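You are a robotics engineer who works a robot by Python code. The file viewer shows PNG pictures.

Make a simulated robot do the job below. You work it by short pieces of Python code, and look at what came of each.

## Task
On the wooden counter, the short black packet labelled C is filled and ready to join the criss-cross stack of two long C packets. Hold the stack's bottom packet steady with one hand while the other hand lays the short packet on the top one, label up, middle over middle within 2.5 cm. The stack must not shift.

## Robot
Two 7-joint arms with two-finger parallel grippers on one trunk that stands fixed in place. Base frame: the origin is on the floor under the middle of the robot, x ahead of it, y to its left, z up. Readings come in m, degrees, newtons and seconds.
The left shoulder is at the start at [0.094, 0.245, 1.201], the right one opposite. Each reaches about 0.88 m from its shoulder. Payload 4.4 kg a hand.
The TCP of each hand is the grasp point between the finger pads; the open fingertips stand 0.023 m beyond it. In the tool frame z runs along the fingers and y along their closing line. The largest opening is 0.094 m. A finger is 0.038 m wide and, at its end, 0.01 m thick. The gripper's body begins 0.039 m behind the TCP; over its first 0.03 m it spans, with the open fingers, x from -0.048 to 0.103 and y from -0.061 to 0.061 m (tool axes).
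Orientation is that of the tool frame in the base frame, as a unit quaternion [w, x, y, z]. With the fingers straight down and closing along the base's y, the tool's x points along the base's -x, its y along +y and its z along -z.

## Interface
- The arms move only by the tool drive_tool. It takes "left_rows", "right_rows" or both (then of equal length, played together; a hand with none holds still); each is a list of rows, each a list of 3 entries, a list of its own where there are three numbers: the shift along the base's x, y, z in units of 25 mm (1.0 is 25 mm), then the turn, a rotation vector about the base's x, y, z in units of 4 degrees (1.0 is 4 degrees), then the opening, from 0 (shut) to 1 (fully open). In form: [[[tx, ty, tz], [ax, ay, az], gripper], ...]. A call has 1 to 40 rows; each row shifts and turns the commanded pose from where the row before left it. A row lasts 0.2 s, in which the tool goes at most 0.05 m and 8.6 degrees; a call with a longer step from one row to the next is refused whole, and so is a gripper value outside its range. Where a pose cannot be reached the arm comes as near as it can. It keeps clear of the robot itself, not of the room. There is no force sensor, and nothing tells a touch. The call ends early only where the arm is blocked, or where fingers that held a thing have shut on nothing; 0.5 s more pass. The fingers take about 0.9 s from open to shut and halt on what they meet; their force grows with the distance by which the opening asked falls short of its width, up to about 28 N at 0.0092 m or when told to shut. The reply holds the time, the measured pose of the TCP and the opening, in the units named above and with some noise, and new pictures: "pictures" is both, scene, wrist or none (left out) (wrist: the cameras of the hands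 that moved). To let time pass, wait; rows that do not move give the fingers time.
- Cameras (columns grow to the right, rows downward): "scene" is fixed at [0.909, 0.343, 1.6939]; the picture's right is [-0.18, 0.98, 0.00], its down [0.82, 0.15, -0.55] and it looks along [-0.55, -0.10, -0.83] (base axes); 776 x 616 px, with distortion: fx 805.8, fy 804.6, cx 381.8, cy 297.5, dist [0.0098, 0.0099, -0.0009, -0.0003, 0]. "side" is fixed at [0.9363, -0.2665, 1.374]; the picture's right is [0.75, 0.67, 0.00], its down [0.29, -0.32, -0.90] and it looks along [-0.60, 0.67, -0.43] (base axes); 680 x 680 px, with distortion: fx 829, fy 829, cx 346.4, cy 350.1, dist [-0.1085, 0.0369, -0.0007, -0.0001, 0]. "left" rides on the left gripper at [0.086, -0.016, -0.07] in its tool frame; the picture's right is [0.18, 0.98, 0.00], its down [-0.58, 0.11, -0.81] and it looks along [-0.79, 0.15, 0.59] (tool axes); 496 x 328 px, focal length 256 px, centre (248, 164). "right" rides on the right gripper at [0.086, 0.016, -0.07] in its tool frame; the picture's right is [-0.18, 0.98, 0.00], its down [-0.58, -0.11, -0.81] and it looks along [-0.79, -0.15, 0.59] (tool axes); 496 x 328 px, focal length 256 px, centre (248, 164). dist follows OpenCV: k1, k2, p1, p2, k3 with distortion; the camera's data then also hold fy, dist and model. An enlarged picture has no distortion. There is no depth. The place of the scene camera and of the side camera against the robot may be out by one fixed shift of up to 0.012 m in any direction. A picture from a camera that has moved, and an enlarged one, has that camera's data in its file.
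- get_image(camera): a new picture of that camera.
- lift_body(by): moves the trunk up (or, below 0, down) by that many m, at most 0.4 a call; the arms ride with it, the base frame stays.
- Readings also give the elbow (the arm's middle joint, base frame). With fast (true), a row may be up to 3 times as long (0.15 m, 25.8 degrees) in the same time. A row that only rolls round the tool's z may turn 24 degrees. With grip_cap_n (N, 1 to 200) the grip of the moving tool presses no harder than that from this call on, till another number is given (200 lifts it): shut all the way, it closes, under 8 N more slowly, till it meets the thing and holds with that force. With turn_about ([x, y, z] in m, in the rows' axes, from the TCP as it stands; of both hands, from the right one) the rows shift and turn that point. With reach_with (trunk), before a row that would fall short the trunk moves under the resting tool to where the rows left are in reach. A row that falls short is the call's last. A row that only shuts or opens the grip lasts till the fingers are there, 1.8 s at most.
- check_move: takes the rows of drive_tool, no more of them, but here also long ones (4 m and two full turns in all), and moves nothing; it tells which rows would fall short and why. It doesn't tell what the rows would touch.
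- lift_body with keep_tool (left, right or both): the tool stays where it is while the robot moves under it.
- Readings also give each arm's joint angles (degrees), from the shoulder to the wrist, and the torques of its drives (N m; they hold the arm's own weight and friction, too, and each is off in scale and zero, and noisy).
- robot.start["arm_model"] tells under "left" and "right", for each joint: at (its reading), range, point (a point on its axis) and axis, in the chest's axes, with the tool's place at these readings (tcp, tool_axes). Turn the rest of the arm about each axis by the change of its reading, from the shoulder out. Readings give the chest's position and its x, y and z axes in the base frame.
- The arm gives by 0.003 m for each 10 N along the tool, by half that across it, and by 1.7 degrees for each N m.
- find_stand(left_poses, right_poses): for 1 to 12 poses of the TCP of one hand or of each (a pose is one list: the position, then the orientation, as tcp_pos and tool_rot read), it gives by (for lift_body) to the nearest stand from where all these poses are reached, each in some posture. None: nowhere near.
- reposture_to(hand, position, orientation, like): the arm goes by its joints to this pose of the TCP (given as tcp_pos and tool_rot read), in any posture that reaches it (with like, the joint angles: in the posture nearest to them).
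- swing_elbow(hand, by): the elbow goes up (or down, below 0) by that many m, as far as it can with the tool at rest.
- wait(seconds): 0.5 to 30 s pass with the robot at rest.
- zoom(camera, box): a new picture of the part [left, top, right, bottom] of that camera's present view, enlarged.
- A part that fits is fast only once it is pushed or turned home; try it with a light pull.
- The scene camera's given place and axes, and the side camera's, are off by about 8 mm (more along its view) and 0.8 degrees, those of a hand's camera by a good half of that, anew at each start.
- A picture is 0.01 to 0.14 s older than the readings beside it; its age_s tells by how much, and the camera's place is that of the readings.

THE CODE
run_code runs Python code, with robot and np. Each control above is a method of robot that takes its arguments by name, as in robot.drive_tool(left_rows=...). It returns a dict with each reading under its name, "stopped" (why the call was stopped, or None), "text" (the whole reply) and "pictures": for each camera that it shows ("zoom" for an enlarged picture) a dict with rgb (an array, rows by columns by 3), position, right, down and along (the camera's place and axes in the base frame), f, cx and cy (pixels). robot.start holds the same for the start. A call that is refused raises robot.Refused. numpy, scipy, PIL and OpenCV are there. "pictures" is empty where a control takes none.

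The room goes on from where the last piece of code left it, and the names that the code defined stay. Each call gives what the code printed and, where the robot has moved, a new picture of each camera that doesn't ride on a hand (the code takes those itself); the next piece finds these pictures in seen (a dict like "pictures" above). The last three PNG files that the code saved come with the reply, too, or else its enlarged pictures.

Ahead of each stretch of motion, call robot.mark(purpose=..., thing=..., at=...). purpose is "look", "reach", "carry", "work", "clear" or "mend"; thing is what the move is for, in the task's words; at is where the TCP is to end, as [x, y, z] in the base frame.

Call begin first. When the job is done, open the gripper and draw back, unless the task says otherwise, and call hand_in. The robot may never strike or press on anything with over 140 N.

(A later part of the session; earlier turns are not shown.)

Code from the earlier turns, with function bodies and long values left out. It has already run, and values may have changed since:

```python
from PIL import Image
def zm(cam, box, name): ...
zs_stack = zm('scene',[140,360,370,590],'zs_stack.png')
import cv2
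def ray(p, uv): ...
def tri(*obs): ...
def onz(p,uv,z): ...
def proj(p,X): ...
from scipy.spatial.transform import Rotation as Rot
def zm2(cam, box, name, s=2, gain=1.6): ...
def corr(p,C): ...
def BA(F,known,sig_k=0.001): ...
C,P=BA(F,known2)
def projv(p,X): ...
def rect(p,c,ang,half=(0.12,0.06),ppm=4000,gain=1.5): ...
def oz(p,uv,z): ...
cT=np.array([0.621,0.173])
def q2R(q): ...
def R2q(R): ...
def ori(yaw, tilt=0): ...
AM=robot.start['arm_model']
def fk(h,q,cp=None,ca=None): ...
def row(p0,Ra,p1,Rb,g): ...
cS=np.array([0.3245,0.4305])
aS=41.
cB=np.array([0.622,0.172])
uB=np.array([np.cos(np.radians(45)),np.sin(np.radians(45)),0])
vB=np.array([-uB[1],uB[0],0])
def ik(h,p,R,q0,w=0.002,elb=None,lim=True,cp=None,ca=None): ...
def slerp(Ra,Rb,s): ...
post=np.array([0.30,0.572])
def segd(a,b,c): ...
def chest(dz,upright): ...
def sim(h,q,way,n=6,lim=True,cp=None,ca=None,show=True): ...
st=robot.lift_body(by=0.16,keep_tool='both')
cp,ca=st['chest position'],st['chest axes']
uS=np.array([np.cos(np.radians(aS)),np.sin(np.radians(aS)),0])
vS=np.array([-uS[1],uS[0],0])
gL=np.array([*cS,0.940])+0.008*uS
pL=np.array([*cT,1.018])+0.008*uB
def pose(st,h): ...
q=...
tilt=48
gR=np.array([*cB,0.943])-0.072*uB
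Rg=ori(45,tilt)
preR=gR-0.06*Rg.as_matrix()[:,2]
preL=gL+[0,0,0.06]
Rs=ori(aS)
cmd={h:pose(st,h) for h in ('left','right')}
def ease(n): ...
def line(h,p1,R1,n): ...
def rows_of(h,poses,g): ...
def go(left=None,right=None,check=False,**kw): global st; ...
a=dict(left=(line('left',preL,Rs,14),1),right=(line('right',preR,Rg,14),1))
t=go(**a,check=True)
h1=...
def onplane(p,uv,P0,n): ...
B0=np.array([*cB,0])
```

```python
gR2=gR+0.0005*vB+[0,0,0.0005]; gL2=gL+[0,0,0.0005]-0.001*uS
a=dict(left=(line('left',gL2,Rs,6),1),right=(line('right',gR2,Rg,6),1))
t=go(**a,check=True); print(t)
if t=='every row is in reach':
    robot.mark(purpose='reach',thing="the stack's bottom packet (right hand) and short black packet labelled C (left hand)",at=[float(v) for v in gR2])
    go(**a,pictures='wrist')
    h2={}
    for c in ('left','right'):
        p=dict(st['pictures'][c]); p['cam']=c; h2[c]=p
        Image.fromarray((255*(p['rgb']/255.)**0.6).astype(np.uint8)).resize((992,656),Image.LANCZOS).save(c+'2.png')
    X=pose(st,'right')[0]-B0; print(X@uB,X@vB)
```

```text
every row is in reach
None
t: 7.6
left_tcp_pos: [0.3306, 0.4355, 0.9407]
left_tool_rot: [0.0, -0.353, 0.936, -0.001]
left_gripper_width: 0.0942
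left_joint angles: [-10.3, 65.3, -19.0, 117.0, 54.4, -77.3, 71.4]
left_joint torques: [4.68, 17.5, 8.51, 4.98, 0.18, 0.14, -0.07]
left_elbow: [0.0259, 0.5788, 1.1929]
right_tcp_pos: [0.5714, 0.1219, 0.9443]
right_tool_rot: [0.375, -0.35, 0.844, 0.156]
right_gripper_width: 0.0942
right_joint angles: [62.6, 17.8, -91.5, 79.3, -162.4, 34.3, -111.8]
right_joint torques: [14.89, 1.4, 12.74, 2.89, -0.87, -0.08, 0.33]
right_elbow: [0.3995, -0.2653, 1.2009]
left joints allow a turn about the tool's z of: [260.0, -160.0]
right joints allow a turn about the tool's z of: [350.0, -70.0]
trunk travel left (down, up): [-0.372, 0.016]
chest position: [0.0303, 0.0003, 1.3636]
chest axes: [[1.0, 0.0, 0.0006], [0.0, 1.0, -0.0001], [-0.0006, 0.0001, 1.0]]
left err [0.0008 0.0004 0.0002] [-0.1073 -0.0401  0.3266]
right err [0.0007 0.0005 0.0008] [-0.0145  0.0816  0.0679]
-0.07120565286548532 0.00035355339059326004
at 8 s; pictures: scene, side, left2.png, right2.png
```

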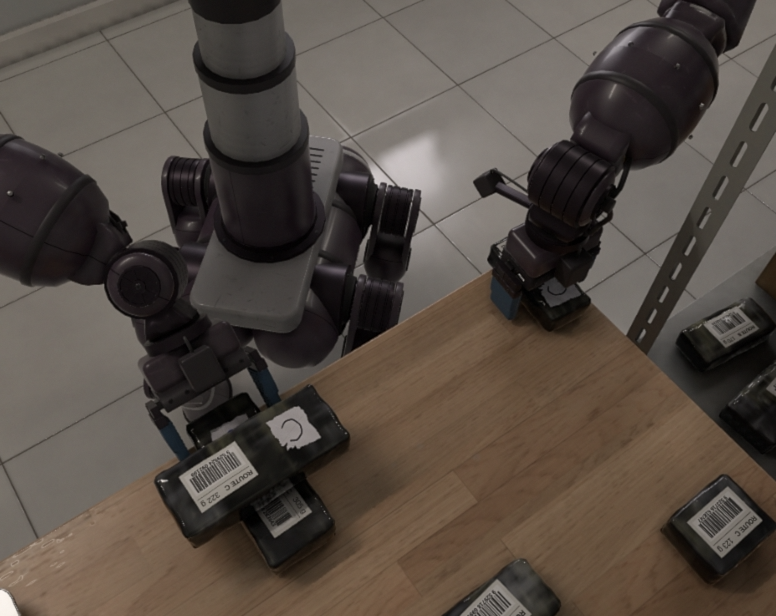

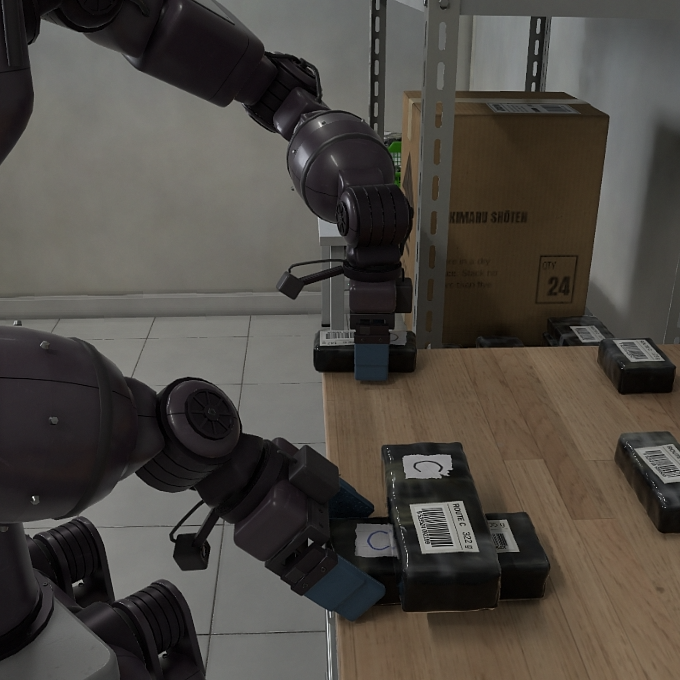

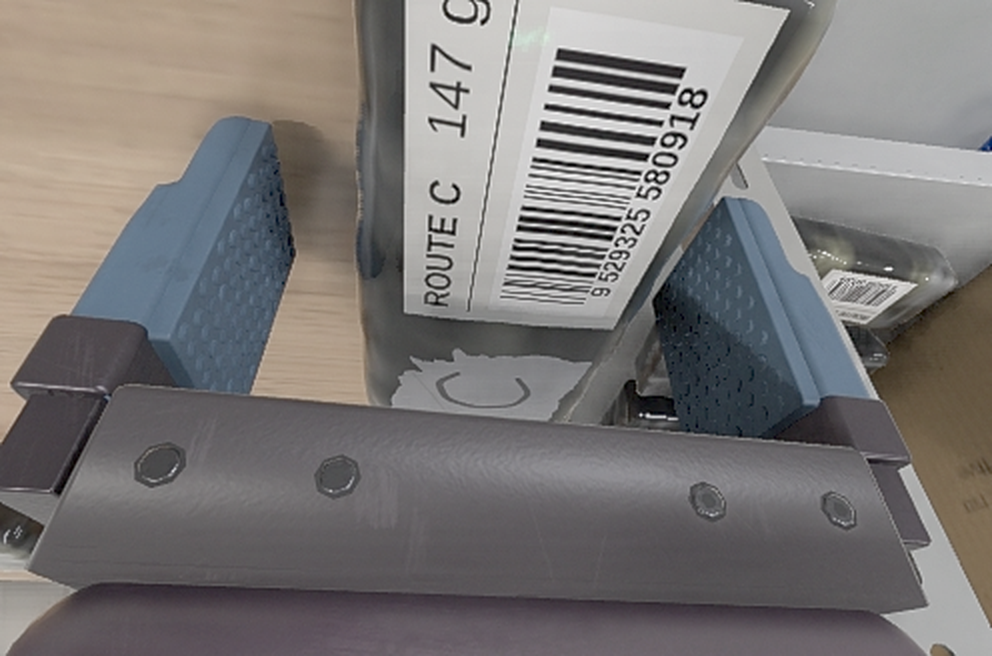

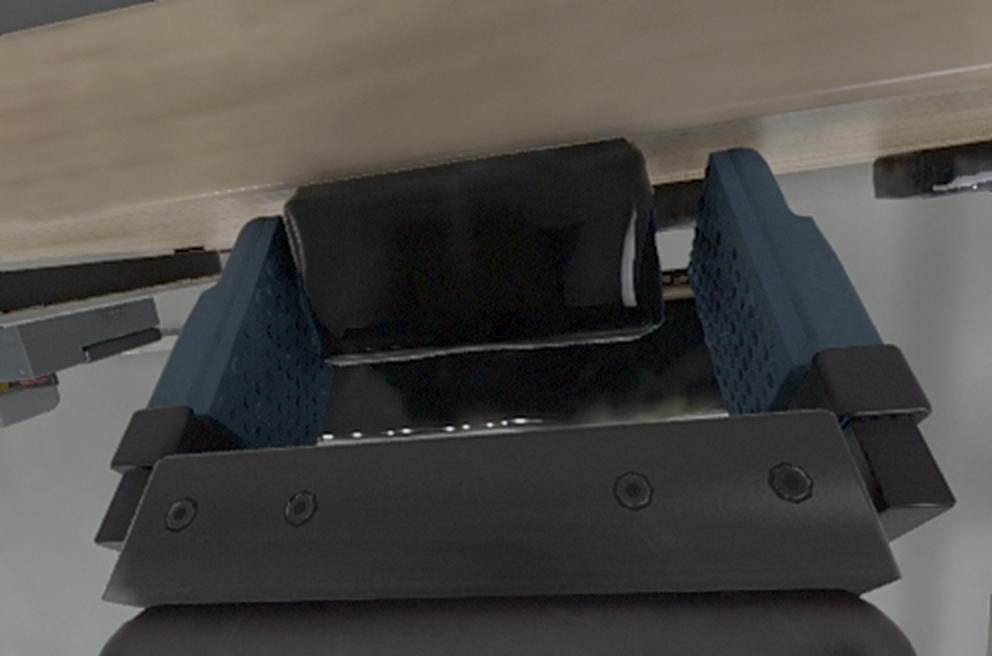

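```python
vs=[]
for uv in [(284,210),(300,280),(324,356),(640,150),(658,240),(663,320)]:
    X=onplane(h2['right'],np.array(uv)/2,B0-0.084*uB,uB); vs.append((X-pose(st,'right')[0])@vB)
print(np.round(vs,4),np.mean(vs))
if abs(np.mean(vs))<0.002:
    robot.mark(purpose='reach',thing="the stack's bottom packet (right hand) and short black packet labelled C (left hand)",at=[float(v) for v in gR2])
    go(left=([cmd['left']],0),right=([cmd['right']],0),grip_cap_n=14,pictures='wrist')
    zs2=zm('scene',[140,360,370,590],'zs2.png'); zd2=zm('side',[305,410,565,650],'zd2.png')
    Image.fromarray(np.vstack([(255*(st['pictures'][c]['rgb']/255.)**0.6).astype(np.uint8) for c in ('left','right')])).save('hh.png')
    def shift(a,b,box):
        x0,y0,x1,y1=box; A=cv2.cvtColor(a['rgb'],cv2.COLOR_RGB2GRAY); Bm=cv2.cvtColor(b['rgb'],cv2.COLOR_RGB2GRAY)
        m=cv2.matchTemplate(Bm[y0-25:y1+25,x0-25:x1+25],A[y0:y1,x0:x1],cv2.TM_CCOEFF_NORMED); _,v,_,l=cv2.minMaxLoc(m); return (l[0]-25,l[1]-25,round(v,2))
    print('px shifts (3 px = 1 mm)',shift(zs_stack,zs2,(190,240,380,400)),shift(zs_stack,zs2,(420,125,560,240)),shift(zs_stack,zs2,(420,380,540,480)))
```

```text
[-0.0367 -0.0365 -0.0347  0.0317  0.0336  0.0335] -0.0015320919017483686
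None
t: 9.8
left_tcp_pos: [0.3305, 0.4353, 0.9408]
left_tool_rot: [0.001, -0.353, 0.936, 0.0]
left_gripper_width: 0.0622
left_joint angles: [-10.3, 65.3, -19.0, 117.1, 54.4, -77.3, 71.4]
left_joint torques: [4.99, 17.45, 8.72, 5.09, 0.32, 0.17, -0.11]
left_elbow: [0.0259, 0.5788, 1.1929]
right_tcp_pos: [0.5704, 0.1217, 0.9437]
right_tool_rot: [0.375, -0.347, 0.845, 0.155]
right_gripper_width: 0.0758
right_joint angles: [62.5, 17.7, -91.4, 79.2, -162.5, 34.4, -111.7]
right_joint torques: [16.38, -0.15, 12.09, 1.87, -0.72, -0.59, 0.2]
right_elbow: [0.3996, -0.266, 1.2002]
left joints allow a turn about the tool's z of: [260.0, -160.0]
right joints allow a turn about the tool's z of: [350.0, -70.0]
trunk travel left (down, up): [-0.372, 0.016]
chest position: [0.0304, 0.0001, 1.3636]
chest axes: [[1.0, 0.0, 0.0006], [0.0, 1.0, 0.0001], [-0.0006, -0.0001, 1.0]]
left err [0.0007 0.0002 0.0003] [ 0.0401 -0.1073  0.3266]
right err [-0.0003  0.0003  0.0002] [ 0.0001  0.1381 -0.3055]
zs2.png (616, 776, 3) {'position': array([0.909 , 0.343 , 1.6939]), 'right': array([-0.1762,  0.9844,  0.    ]), 'down': array([ 0.8193,  0.1467, -0.5543]), 'along': array([-0.5456, -0.0977, -0.8323]), 'f': 2154.6, 'cx': 726.6, 'cy': -167.4, 'age_s': 0.082}
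zd2.png (680, 680, 3) {'position': array([ 0.9363, -0.2665,  1.374 ]), 'right': array([0.7463, 0.6656, 0.    ]), 'down': array([ 0.2874, -0.3222, -0.902 ]), 'along': array([-0.6004,  0.6732, -0.4317]), 'f': 2123.5, 'cx': 107.5, 'cy': -129.7, 'age_s': 0.075}
px shifts (3 px = 1 mm) (3, -2, 0.98) (4, 0, 0.99) (2, 0, 0.98)
at 10 s; pictures: scene, side, zs2.png, zd2.png, hh.png
```

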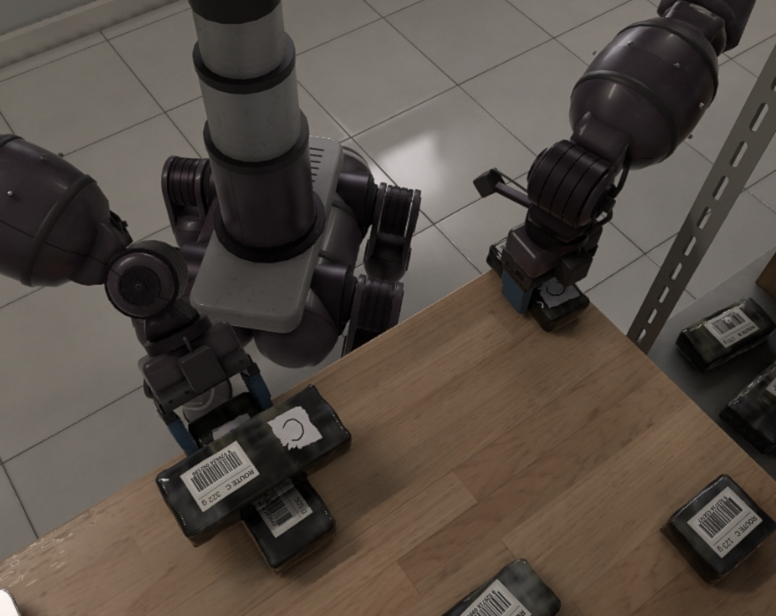

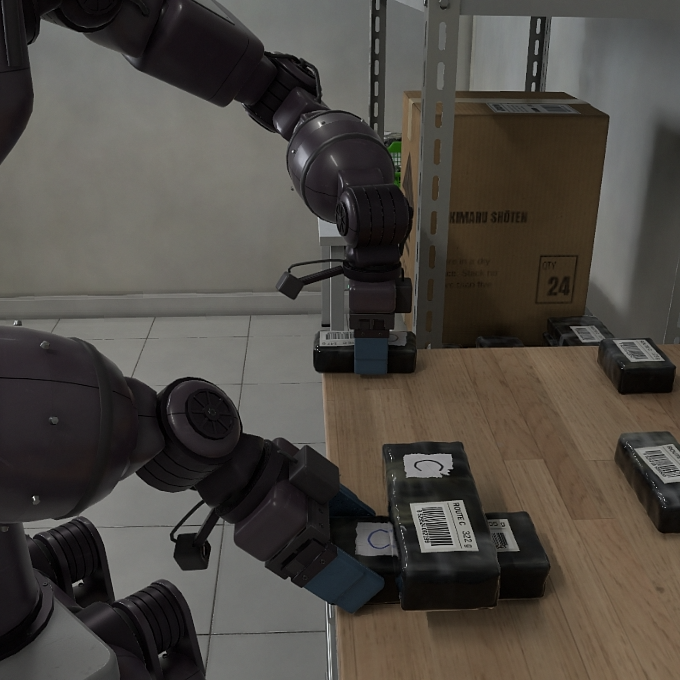

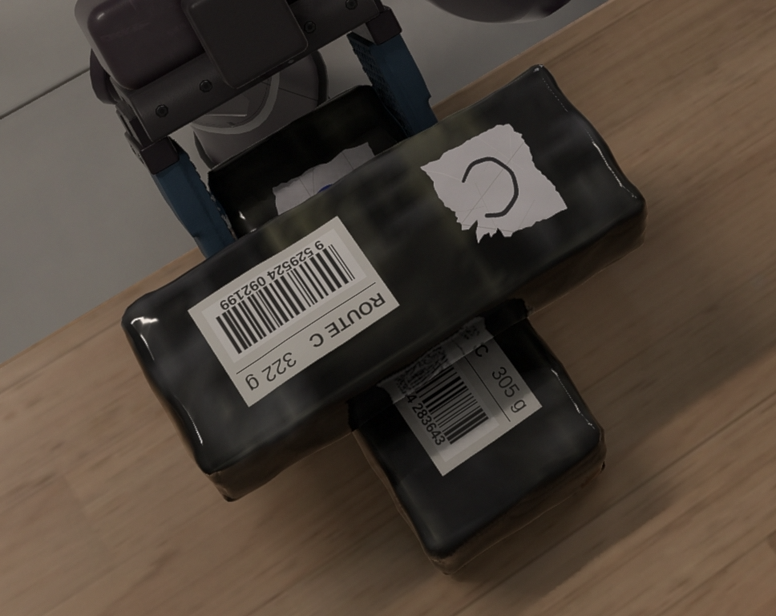

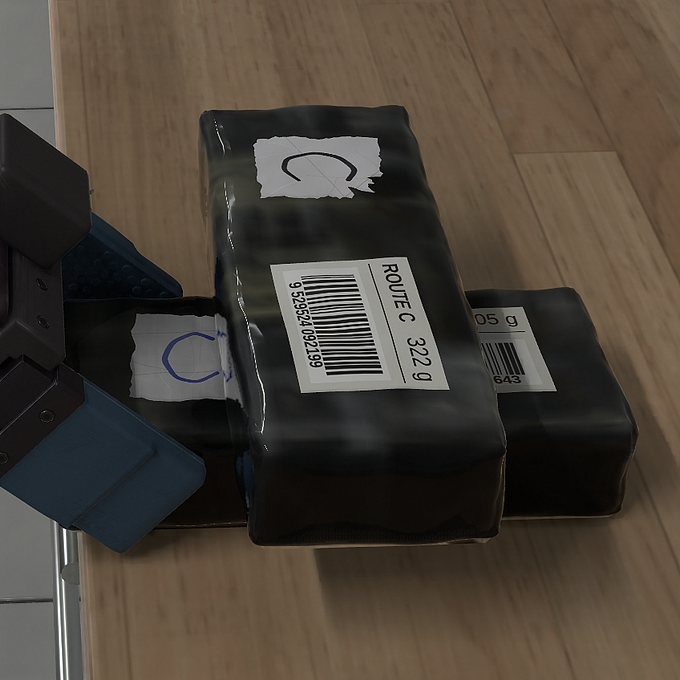

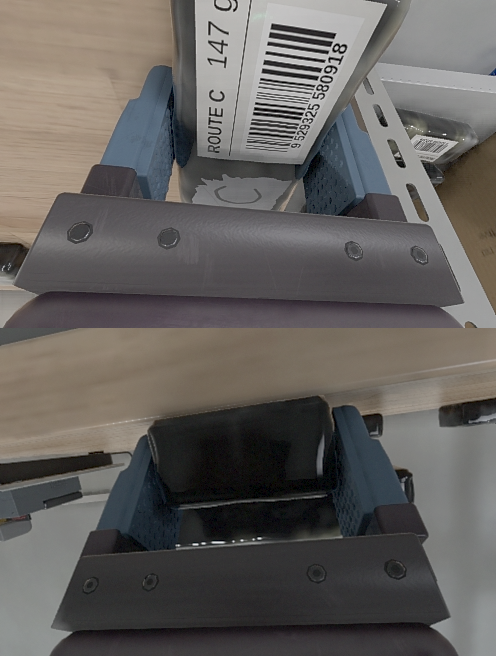

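```python
def swivel(h,q,cp,ca):
    pts,_=fk(h,q,cp,ca); s,e,w=pts[1],pts[3],pts[5]; n=(w-s)/np.linalg.norm(w-s)
    d=np.array([0,0,-1.]); d-=n*(d@n); d/=np.linalg.norm(d); v=e-s; v-=n*(v@n)
    return np.degrees(np.arctan2(np.cross(d,v)@n,d@v))
cp,ca=st['chest position'],st['chest axes']
obsL=[[-16.0,88.8,15.3,139.3,89.7,-90.5,44.3],[-11.2,70.5,-13.4,123.2,60.7,-81.1,74.1],[-10.3,65.3,-19.0,117.0,54.4,-77.3,71.4]]
obsR=[[81.2,26.7,-72.6,104.9,-95.5,90.3,-86.9],[63.4,25.8,-90.6,94.0,-162.6,40.9,-110.3],[62.6,17.8,-91.5,79.3,-162.4,34.3,-111.8]]
for h,obs in (('left',obsL),('right',obsR)):
    print(h,swivel(h,AM[h]['at'],None,None),[round(swivel(h,q,cp,ca),1) for q in obs])
def pinv_path(h,q,poses):
    q=np.array(q,float); out=[]
    for p,R in poses:
        for it in range(3):
            def e(q):
                pts,M=fk(h,q,cp,ca); return np.r_[pts[-1]-p,Rot.from_matrix(M@R.as_matrix().T).as_rotvec()]
            e0=e(q); J=np.array([(e(q+1e-3*np.eye(7)[i])-e0)/1e-3 for i in range(7)]).T
            q=q-np.linalg.pinv(J)@e0
        out.append(q.copy())
    return out
for h,obs in (('left',obsL),('right',obsR)):
    for qa,qb in zip(obs[:-1],obs[1:]):
        pa,Ma=fk(h,qa,cp,ca); pb,Mb=fk(h,qb,cp,ca)
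        qs=pinv_path(h,qa,[(pa[-1]+(pb[-1]-pa[-1])*s,slerp(Rot.from_matrix(Ma),Rot.from_matrix(Mb),s)) for s in np.linspace(0,1,21)[1:]])
        print(h,qs[-1].round(1),qb)
cT2=np.array([0.621,0.173,0])+0.001*vB
pL=cT2+0.008*uB+[0,0,1.0205]; hov=pL+[0,0,0.028]
p0,Ra=cmd['left']
def bez(Pc,s):
    Pc=[np.array(p,float) for p in Pc]
    while len(Pc)>1: Pc=[a+(b-a)*s for a,b in zip(Pc[:-1],Pc[1:])]
    return Pc[0]
ctrl=[p0,p0+[0,0,0.085],hov+0.17*vB+0.02*uB+[0,0,.004],hov]
carry=[(bez(ctrl,s),slerp(Ra,ori(45),s)) for s in ease(18)]
qs=pinv_path('left',st['left_joint angles'],carry); sw0=swivel('left',st['left_joint angles'],cp,ca)
for (p,R),q in zip(carry,qs):
    pts,_=fk('left',q,cp,ca); sw=swivel('left',q,cp,ca); s,e,w=pts[1],pts[3],pts[5]; n=(w-s)/np.linalg.norm(w-s)
    e2=s+Rot.from_rotvec(n*np.radians(sw0-sw)).apply(e-s)
    dp=lambda e: round(min(segd(e[:2],w[:2],post),segd(s[:2],e[:2],post)),3)
    print(round((p-cT2)@uB,3),round((p-cT2)@vB,3),round(p[2],3),q.round(0),'sw',round(sw),e.round(3),dp(e),'const-swivel',e2.round(3),dp(e2))
```

```text
left 69.78174546733759 [np.float64(89.5), np.float64(85.7), np.float64(84.5)]
right -83.43964825702636 [np.float64(-86.5), np.float64(-89.5), np.float64(-89.1)]
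left [-11.3  70.3 -13.2 123.2  60.6 -81.3  74. ] [-11.2, 70.5, -13.4, 123.2, 60.7, -81.1, 74.1]
left [-10.3  65.3 -19.  117.   54.4 -77.3  71.4] [-10.3, 65.3, -19.0, 117.0, 54.4, -77.3, 71.4]
right [  63.    25.8  -90.1   94.  -162.5   41.  -111. ] [63.4, 25.8, -90.6, 94.0, -162.6, 40.9, -110.3]
right [  62.6   17.8  -91.5   79.3 -162.4   34.3 -111.8] [62.6, 17.8, -91.5, 79.3, -162.4, 34.3, -111.8]
-0.021 0.39 0.943 [-10.  65. -19. 117.  54. -77.  71.] sw 85 [0.029 0.581 1.198] 0.11 const-swivel [0.029 0.581 1.197] 0.11
-0.02 0.389 0.949 [-10.  66. -18. 118.  55. -78.  72.] sw 85 [0.03  0.583 1.201] 0.11 const-swivel [0.029 0.583 1.2  ] 0.11
-0.02 0.387 0.958 [-10.  67. -18. 119.  56. -79.  73.] sw 84 [0.032 0.585 1.205] 0.109 const-swivel [0.032 0.585 1.205] 0.109
-0.019 0.38 0.97 [ -9.  67. -17. 120.  57. -80.  73.] sw 84 [0.038 0.586 1.207] 0.109 const-swivel [0.039 0.588 1.21 ] 0.108
-0.016 0.369 0.983 [ -7.  67. -17. 121.  58. -83.  75.] sw 82 [0.048 0.586 1.206] 0.108 const-swivel [0.053 0.59  1.217] 0.106
-0.013 0.351 0.995 [ -3.  66. -18. 121.  59. -85.  76.] sw 79 [0.064 0.583 1.201] 0.107 const-swivel [0.074 0.592 1.223] 0.102
-0.009 0.326 1.008 [  1.  64. -19. 120.  59. -89.  78.] sw 76 [0.088 0.577 1.193] 0.105 const-swivel [0.102 0.592 1.23 ] 0.096
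-0.004 0.295 1.019 [  7.  62. -21. 119.  59. -92.  80.] sw 72 [0.117 0.567 1.182] 0.103 const-swivel [0.137 0.588 1.236] 0.086
0.001 0.259 1.028 [ 13.  58. -24. 116.  59. -96.  82.] sw 69 [0.151 0.552 1.171] 0.1 const-swivel [0.176 0.579 1.242] 0.075
0.006 0.219 1.035 [ 20.  54. -27. 113.  58. -99.  83.] sw 65 [0.188 0.533 1.162] 0.097 const-swivel [0.216 0.564 1.247] 0.062
0.009 0.178 1.041 [  25.   50.  -29.  108.   57. -101.   84.] sw 62 [0.224 0.509 1.156] 0.096 const-swivel [0.254 0.545 1.252] 0.051
0.012 0.138 1.045 [  31.   46.  -31.  103.   56. -102.   85.] sw 59 [0.256 0.484 1.153] 0.098 const-swivel [0.288 0.522 1.256] 0.051
0.013 0.1 1.047 [  35.   42.  -33.   98.   55. -102.   85.] sw 57 [0.285 0.459 1.153] 0.114 const-swivel [0.318 0.498 1.259] 0.076
0.013 0.066 1.048 [  39.   39.  -35.   93.   54. -102.   86.] sw 56 [0.308 0.435 1.156] 0.138 const-swivel [0.341 0.474 1.262] 0.107
0.011 0.038 1.049 [  42.   36.  -36.   89.   53. -102.   86.] sw 55 [0.326 0.413 1.159] 0.161 const-swivel [0.359 0.452 1.264] 0.134
0.01 0.018 1.049 [  44.   33.  -37.   85.   53. -101.   85.] sw 54 [0.338 0.397 1.162] 0.179 const-swivel [0.371 0.435 1.265] 0.155
0.009 0.005 1.049 [  45.   32.  -37.   83.   52. -101.   85.] sw 54 [0.346 0.386 1.164] 0.191 const-swivel [0.379 0.423 1.265] 0.168
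0.008 0.0 1.048 [  46.   31.  -38.   82.   52. -101.   85.] sw 54 [0.348 0.382 1.165] 0.196 const-swivel [0.381 0.419 1.266] 0.173
at 10 s; pictures: none, as the robot has not moved
```

```python
ze=zm2('side',[220,20,460,260],'ze.png',s=1,gain=1.3)
q=corr(ze,C); im=ze['rgb'].copy(); E=np.array(st['left_elbow']); c=proj(q,E); d=(E-q['position'])@q['along']
for r_ in (0.05,0.07,0.09): cv2.circle(im,(int(c[0]),int(c[1])),int(r_*q['f']/d),(255,0,0),1)
for z in np.arange(.9,1.35,.02): c=proj(q,[*post,z]); cv2.circle(im,(int(c[0]),int(c[1])),2,(0,255,0),-1)
Image.fromarray(im).save('ze.png')
q=corr(h1['left'],C); im=np.array(Image.fromarray(q['rgb']).resize((992,656),Image.LANCZOS))
for z in np.arange(.7,1.1,.02): c=2*proj(q,[*post,z]); cv2.circle(im,(int(c[0]),int(c[1])),2,(0,255,0),-1)
Image.fromarray(im).save('lp.png')
dp=lambda pts: min(segd(pts[3][:2],pts[5][:2],post),segd(pts[1][:2],pts[3][:2],post))
for du in (-.05,-.02,0.02,0.06):
  for up in (.06,.085):
    ctrl=[p0,p0+[0,0,up],hov+0.17*vB+du*uB+[0,0,.004],hov]
    carry=[(bez(ctrl,s),slerp(Ra,ori(45),s)) for s in ease(18)]
    qs=pinv_path('left',st['left_joint angles'],carry)
    print(du,up,round(min(dp(fk('left',q,cp,ca)[0]) for q in qs),4),'z at v<.14',round(min(p[2] for p,_ in carry if (p-cT2)@vB<.14),3))
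```

```text
-0.05 0.06 0.1059 z at v<.14 1.041
-0.05 0.085 0.1037 z at v<.14 1.045
-0.02 0.06 0.1025 z at v<.14 1.041
-0.02 0.085 0.1002 z at v<.14 1.045
0.02 0.06 0.0978 z at v<.14 1.041
0.02 0.085 0.0956 z at v<.14 1.045
0.06 0.06 0.0932 z at v<.14 1.041
0.06 0.085 0.0912 z at v<.14 1.045
at 10 s; pictures: ze.png, lp.png
```

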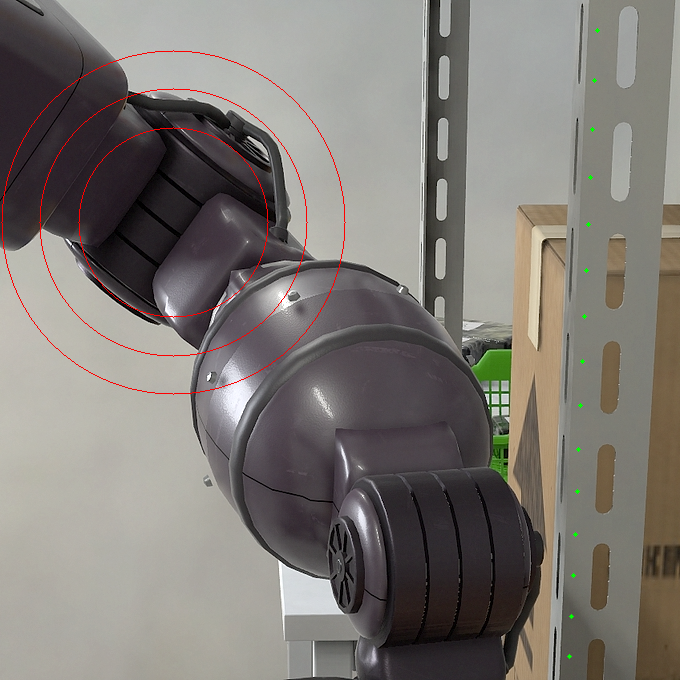

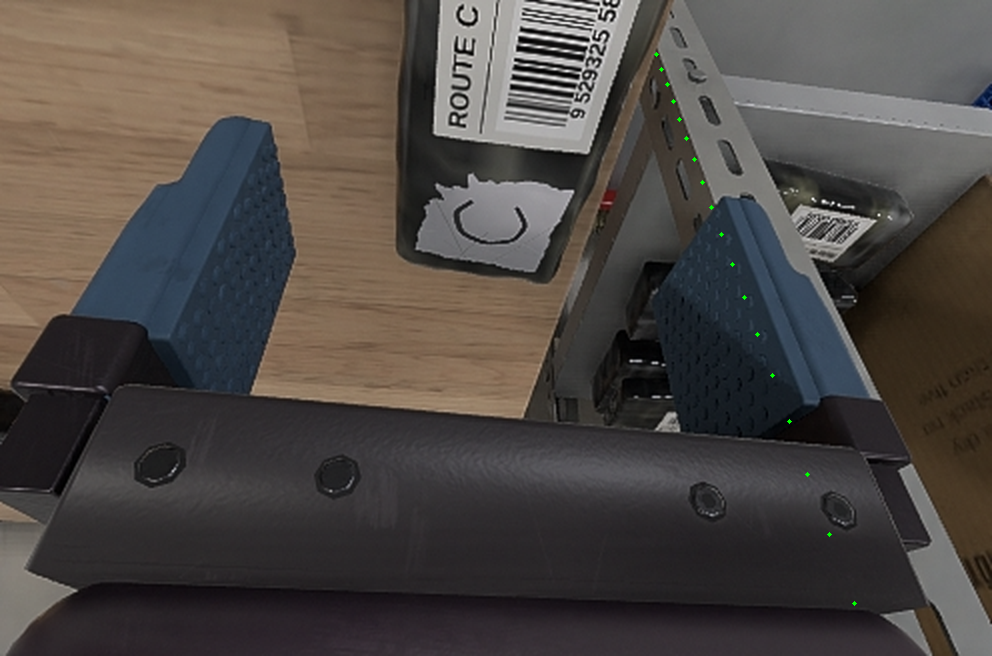

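```python
ctrl=[p0,p0+[0,0,.07],hov+0.17*vB-0.05*uB+[0,0,.004],hov]
carry=[(bez(ctrl,s),slerp(Ra,ori(45),s)) for s in ease(18)]
t=go(left=(carry,0),check=True); print(t)
if t=='every row is in reach':
    robot.mark(purpose='carry',thing='short black packet labelled C',at=[float(v) for v in pL])
    go(left=(carry,0),pictures='wrist')
    h3=dict(st['pictures']['left']); h3['cam']='left'
    Image.fromarray((255*(h3['rgb']/255.)**0.6).astype(np.uint8)).resize((992,656),Image.LANCZOS).save('left3.png')
    zs3=zm2('scene',[100,300,390,590],'zs3.png',s=1,gain=1.3); zd3=zm2('side',[250,320,580,650],'zd3.png',s=1,gain=1.3)
```

```text
every row is in reach
None
t: 13.7
left_tcp_pos: [0.6283, 0.1804, 1.0484]
left_tool_rot: [0.001, -0.383, 0.924, -0.002]
left_gripper_width: 0.0622
left_joint angles: [46.8, 32.1, -39.2, 81.4, 53.5, -99.5, 85.7]
left_joint torques: [23.76, 9.51, 9.01, 6.2, 0.15, 0.14, -0.06]
left_elbow: [0.352, 0.3878, 1.1703]
right_tcp_pos: [0.5705, 0.1217, 0.9438]
right_tool_rot: [0.375, -0.348, 0.845, 0.155]
right_gripper_width: 0.0758
right_joint angles: [62.5, 17.7, -91.4, 79.1, -162.6, 34.3, -111.7]
right_joint torques: [15.59, 1.17, 12.05, 1.92, -1.01, -0.28, 0.24]
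right_elbow: [0.4009, -0.2664, 1.2016]
left joints allow a turn about the tool's z of: [260.0, -110.0]
trunk travel left (down, up): [-0.372, 0.016]
chest position: [0.0308, 0.0003, 1.3641]
chest axes: [[1.0, 0.0, 0.0002], [0.0, 1.0, 0.0], [-0.0002, 0.0, 1.0]]
left err [ 0.0024  0.001  -0.0001] [-0.1678 -0.1935  0.0282]
right err [-0.0002  0.0003  0.0003] [-0.043   0.1203 -0.2087]
at 14 s; pictures: scene, side, left3.png, zs3.png, zd3.png
```

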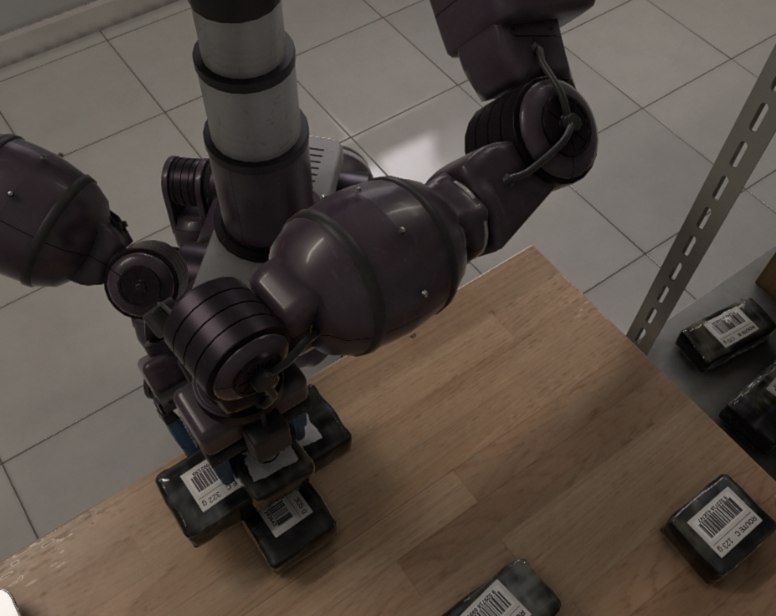

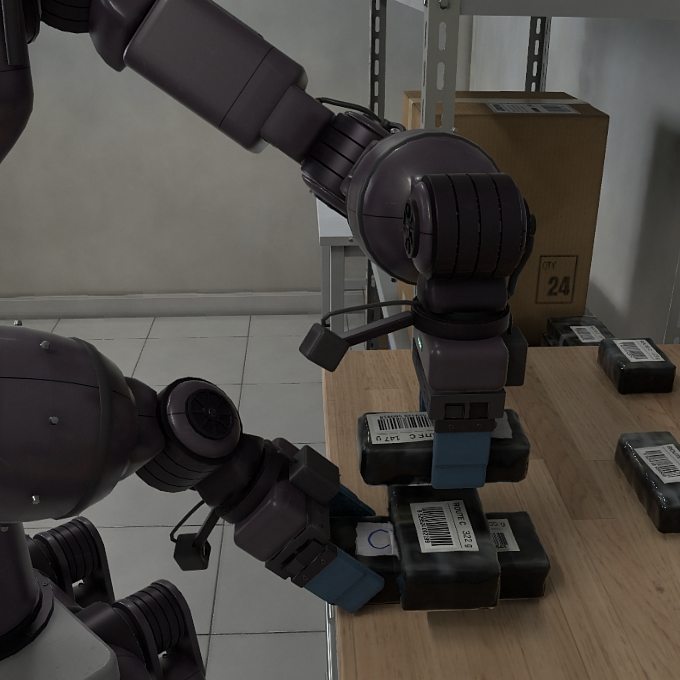

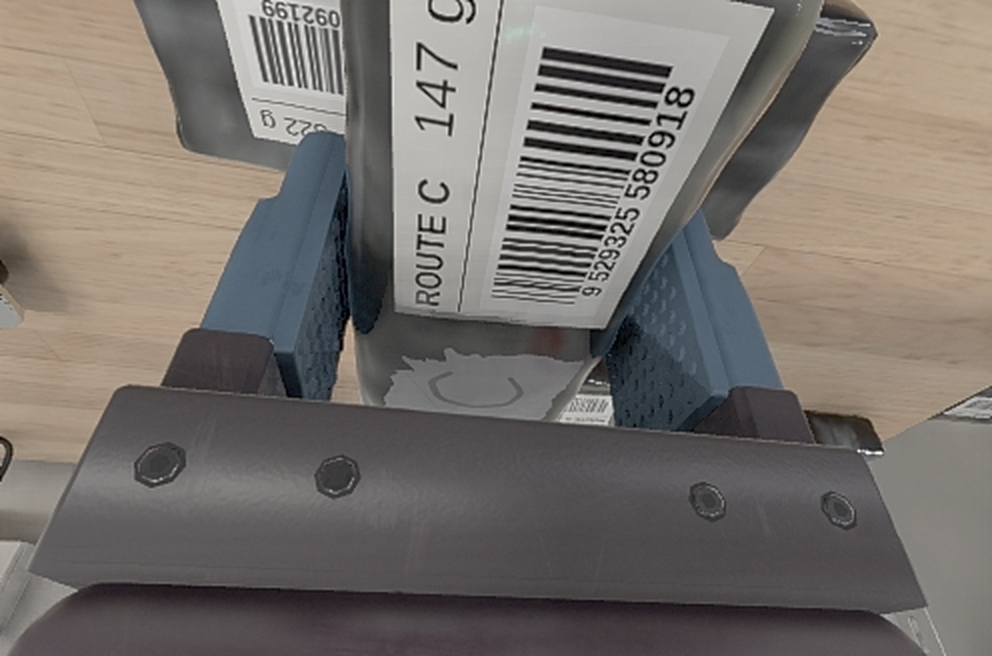

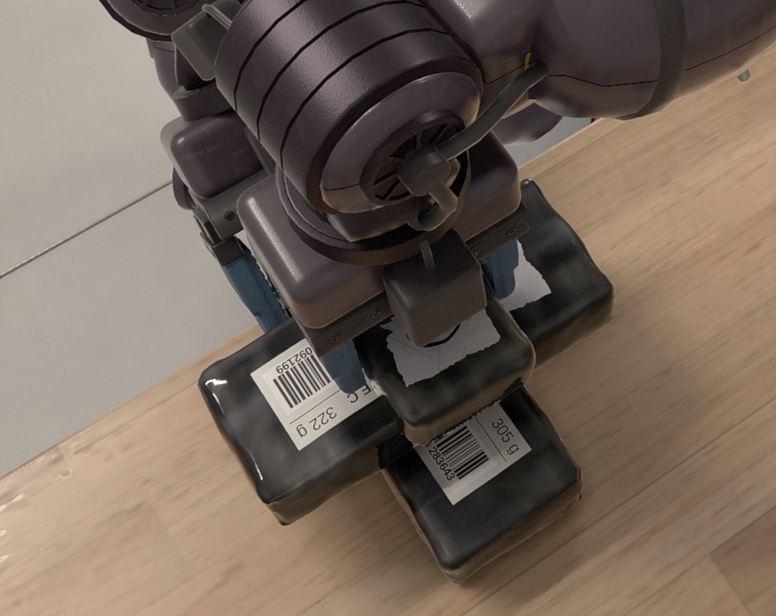

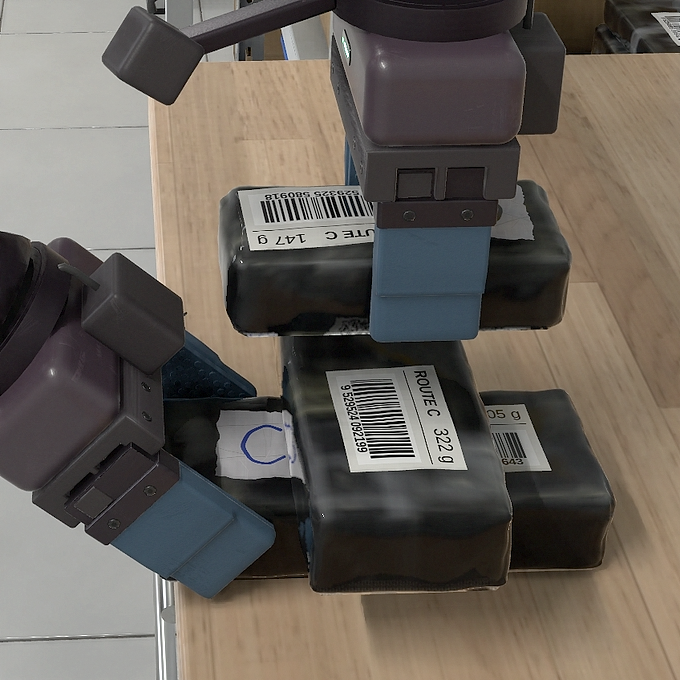

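```python
def uvz(X): return np.array([(X-cT2)@uB,(X-cT2)@vB,X[2]])
for nm,uv,v in [('box',(184,342),-.014),('box far',(181,297),.014),('short near end',(222,252),-.026),('short near end low',(228,318),-.026),('short far end',(572,255),-.026),('short far low',(564,315),-.026),('short bottom',(300,335),-.026),('top L',(309,510),-.085),('top R',(513,510),-.085)]:
    print(nm,uvz(onplane(zd3,uv,cT2+v*vB,vB)))
print(uvz(tri((corr(zs3,C),(406,387)),(corr(zd3,C),(533,237)))[0]), 'orig', (P['s5']-[*cS,0])@uS,(P['s5']-[*cS,0])@vS,P['s5'][2])
print(uvz(pose(st,'left')[0]))
```

```text
box [-0.076  -0.014   1.0084]
box far [-0.0761  0.014   1.01  ]
short near end [-0.0628 -0.026   1.055 ]
short near end low [-0.0604 -0.026   1.0268]
short far end [ 0.0639 -0.026   1.0503]
short far low [ 0.0635 -0.026   1.0244]
short bottom [-0.0339 -0.026   1.0186]
top L [-0.0359 -0.085   0.9873]
top R [ 0.035  -0.085   0.9847]
[ 0.0511 -0.0211  1.0548] orig 0.046875742760506725 -0.020040588123678482 0.9491472806650826
[ 0.0104 -0.0009  1.0484]
at 14 s; pictures: none, as the robot has not moved
```

```python
pL2=pL+0.001*uB+[0,0,-0.0012]
robot.mark(purpose='carry',thing='short black packet labelled C',at=[float(v) for v in pL2])
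go(left=(line('left',pL2,ori(45),6),0),pictures='wrist')
h4=dict(st['pictures']['left']); h4['cam']='left'
Image.fromarray((255*(h4['rgb']/255.)**0.6).astype(np.uint8)).resize((992,656),Image.LANCZOS).save('left4.png')
zd4=zm2('side',[300,400,570,650],'zd4.png',s=1,gain=1.5)
print(shift(h3,h4,(200,40,330,150)))
```

```text
None
t: 15.1
left_tcp_pos: [0.6286, 0.1808, 1.0202]
left_tool_rot: [0.001, -0.383, 0.924, -0.003]
left_gripper_width: 0.0622
left_joint angles: [45.5, 31.1, -40.1, 79.0, 52.0, -96.6, 84.4]
left_joint torques: [22.3, 7.65, 7.74, 5.05, 0.33, 0.05, -0.1]
left_elbow: [0.3461, 0.381, 1.159]
right_tcp_pos: [0.5705, 0.1216, 0.9438]
right_tool_rot: [0.375, -0.348, 0.845, 0.155]
right_gripper_width: 0.0758
right_joint angles: [62.5, 17.7, -91.4, 79.1, -162.6, 34.3, -111.7]
right_joint torques: [15.92, 0.63, 11.14, 2.18, -0.71, -0.47, 0.12]
right_elbow: [0.4009, -0.2664, 1.2016]
left joints allow a turn about the tool's z of: [260.0, -120.0]
trunk travel left (down, up): [-0.372, 0.016]
chest position: [0.0306, 0.0005, 1.3641]
chest axes: [[1.0, 0.0, 0.0004], [0.0, 1.0, -0.0001], [-0.0004, 0.0001, 1.0]]
left err [0.0019 0.0007 0.0009] [-0.2737 -0.2374  0.0282]
right err [-0.0002  0.0002  0.0003] [-0.043   0.1203 -0.2087]
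(0, 0, 1.0)
at 15 s; pictures: scene, side, left4.png, zd4.png
```

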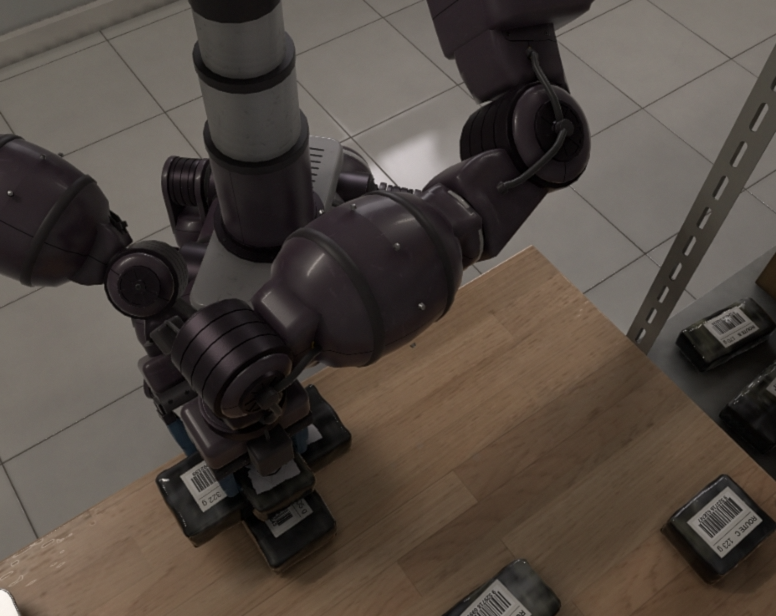

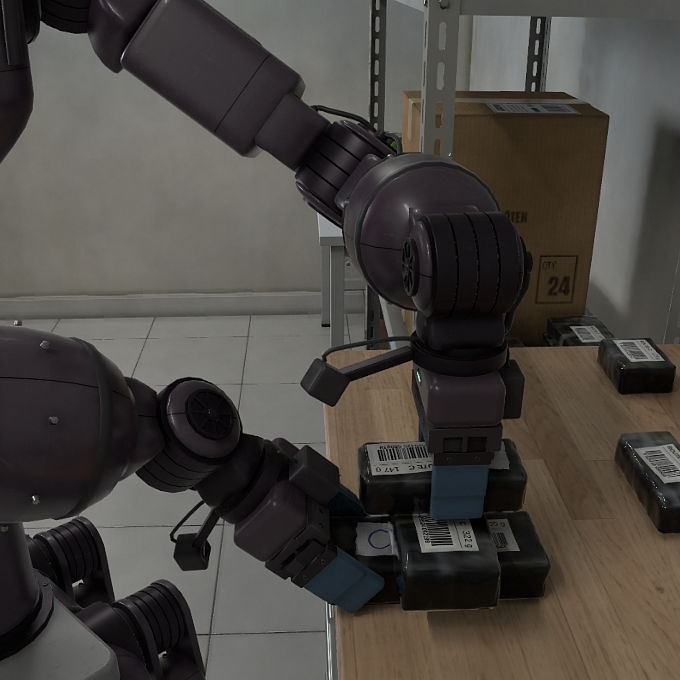

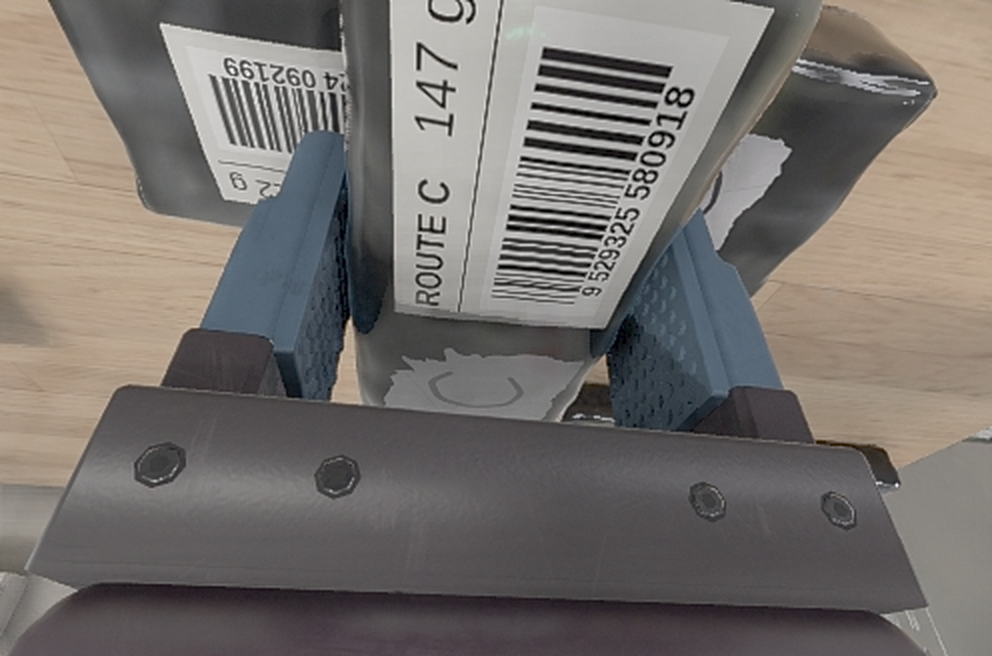

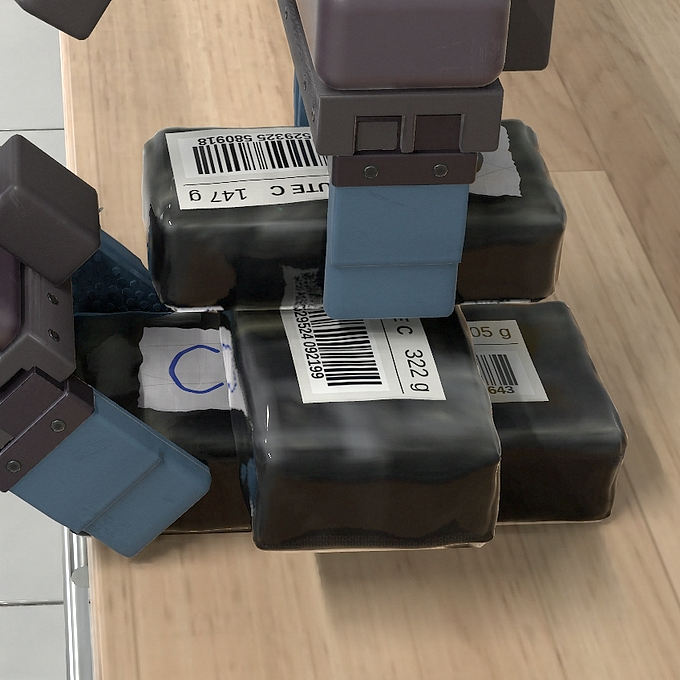

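```python
pU=pL2+[0,0,0.13]+0.04*vB
up=[(bez([pL2,pL2+[0,0,.09],pU],s),ori(45)) for s in ease(8)]
qs=pinv_path('left',st['left_joint angles'],up); m=min(dp(fk('left',q,cp,ca)[0]) for q in qs); print(m,qs[-1])
a=dict(left=([cmd['left']]+up,1))
t=go(**a,check=True); print(t)
if t=='every row is in reach' and m>0.11:
    robot.mark(purpose='clear',thing='short black packet labelled C',at=[float(v) for v in pU])
    go(**a)
    zs5=zm('scene',[140,360,370,590],'zs5.png'); zd5=zm('side',[305,410,565,650],'zd5.png')
```

```text
0.15699532774309846 [  48.254    38.7689  -32.636    94.4199   60.7359 -111.2539   90.5274]
every row is in reach
None
t: 18.0
left_tcp_pos: [0.6005, 0.2084, 1.1493]
left_tool_rot: [0.0, -0.382, 0.924, -0.001]
left_gripper_width: 0.0939
left_joint angles: [55.7, 47.2, -47.1, 94.5, 71.9, -100.0, 95.2]
left_joint torques: [22.75, 10.91, 10.54, 2.89, 0.24, -0.03, -0.08]
left_elbow: [0.3568, 0.4528, 1.2573]
right_tcp_pos: [0.5705, 0.1216, 0.9438]
right_tool_rot: [0.375, -0.348, 0.845, 0.155]
right_gripper_width: 0.0758
right_joint angles: [62.4, 17.7, -91.4, 79.0, -162.6, 34.2, -111.7]
right_joint torques: [15.81, 1.11, 11.25, 2.82, -0.55, -0.49, 0.22]
right_elbow: [0.4007, -0.2647, 1.2013]
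left joints allow a turn about the tool's z of: [270.0, -80.0]
trunk travel left (down, up): [-0.372, 0.016]
chest position: [0.0306, 0.0003, 1.3645]
chest axes: [[1.0, 0.0, 0.0003], [0.0, 1.0, 0.0001], [-0.0003, -0.0001, 1.0]]
left err [0.0021 0.     0.    ] [-0.1059 -0.0439 -0.0776]
right err [-0.0002  0.0002  0.0003] [-0.043   0.1203 -0.2087]
zs5.png (616, 776, 3) {'position': array([0.909 , 0.343 , 1.6939]), 'right': array([-0.1762,  0.9844,  0.    ]), 'down': array([ 0.8193,  0.1467, -0.5543]), 'along': array([-0.5456, -0.0977, -0.8323]), 'f': 2154.6, 'cx': 726.6, 'cy': -167.4, 'age_s': 0.051}
zd5.png (680, 680, 3) {'position': array([ 0.9363, -0.2665,  1.374 ]), 'right': array([0.7463, 0.6656, 0.    ]), 'down': array([ 0.2874, -0.3222, -0.902 ]), 'along': array([-0.6004,  0.6732, -0.4317]), 'f': 2123.5, 'cx': 107.5, 'cy': -129.7, 'age_s': 0.044}
at 18 s; pictures: scene, side, zs5.png, zd5.png
```

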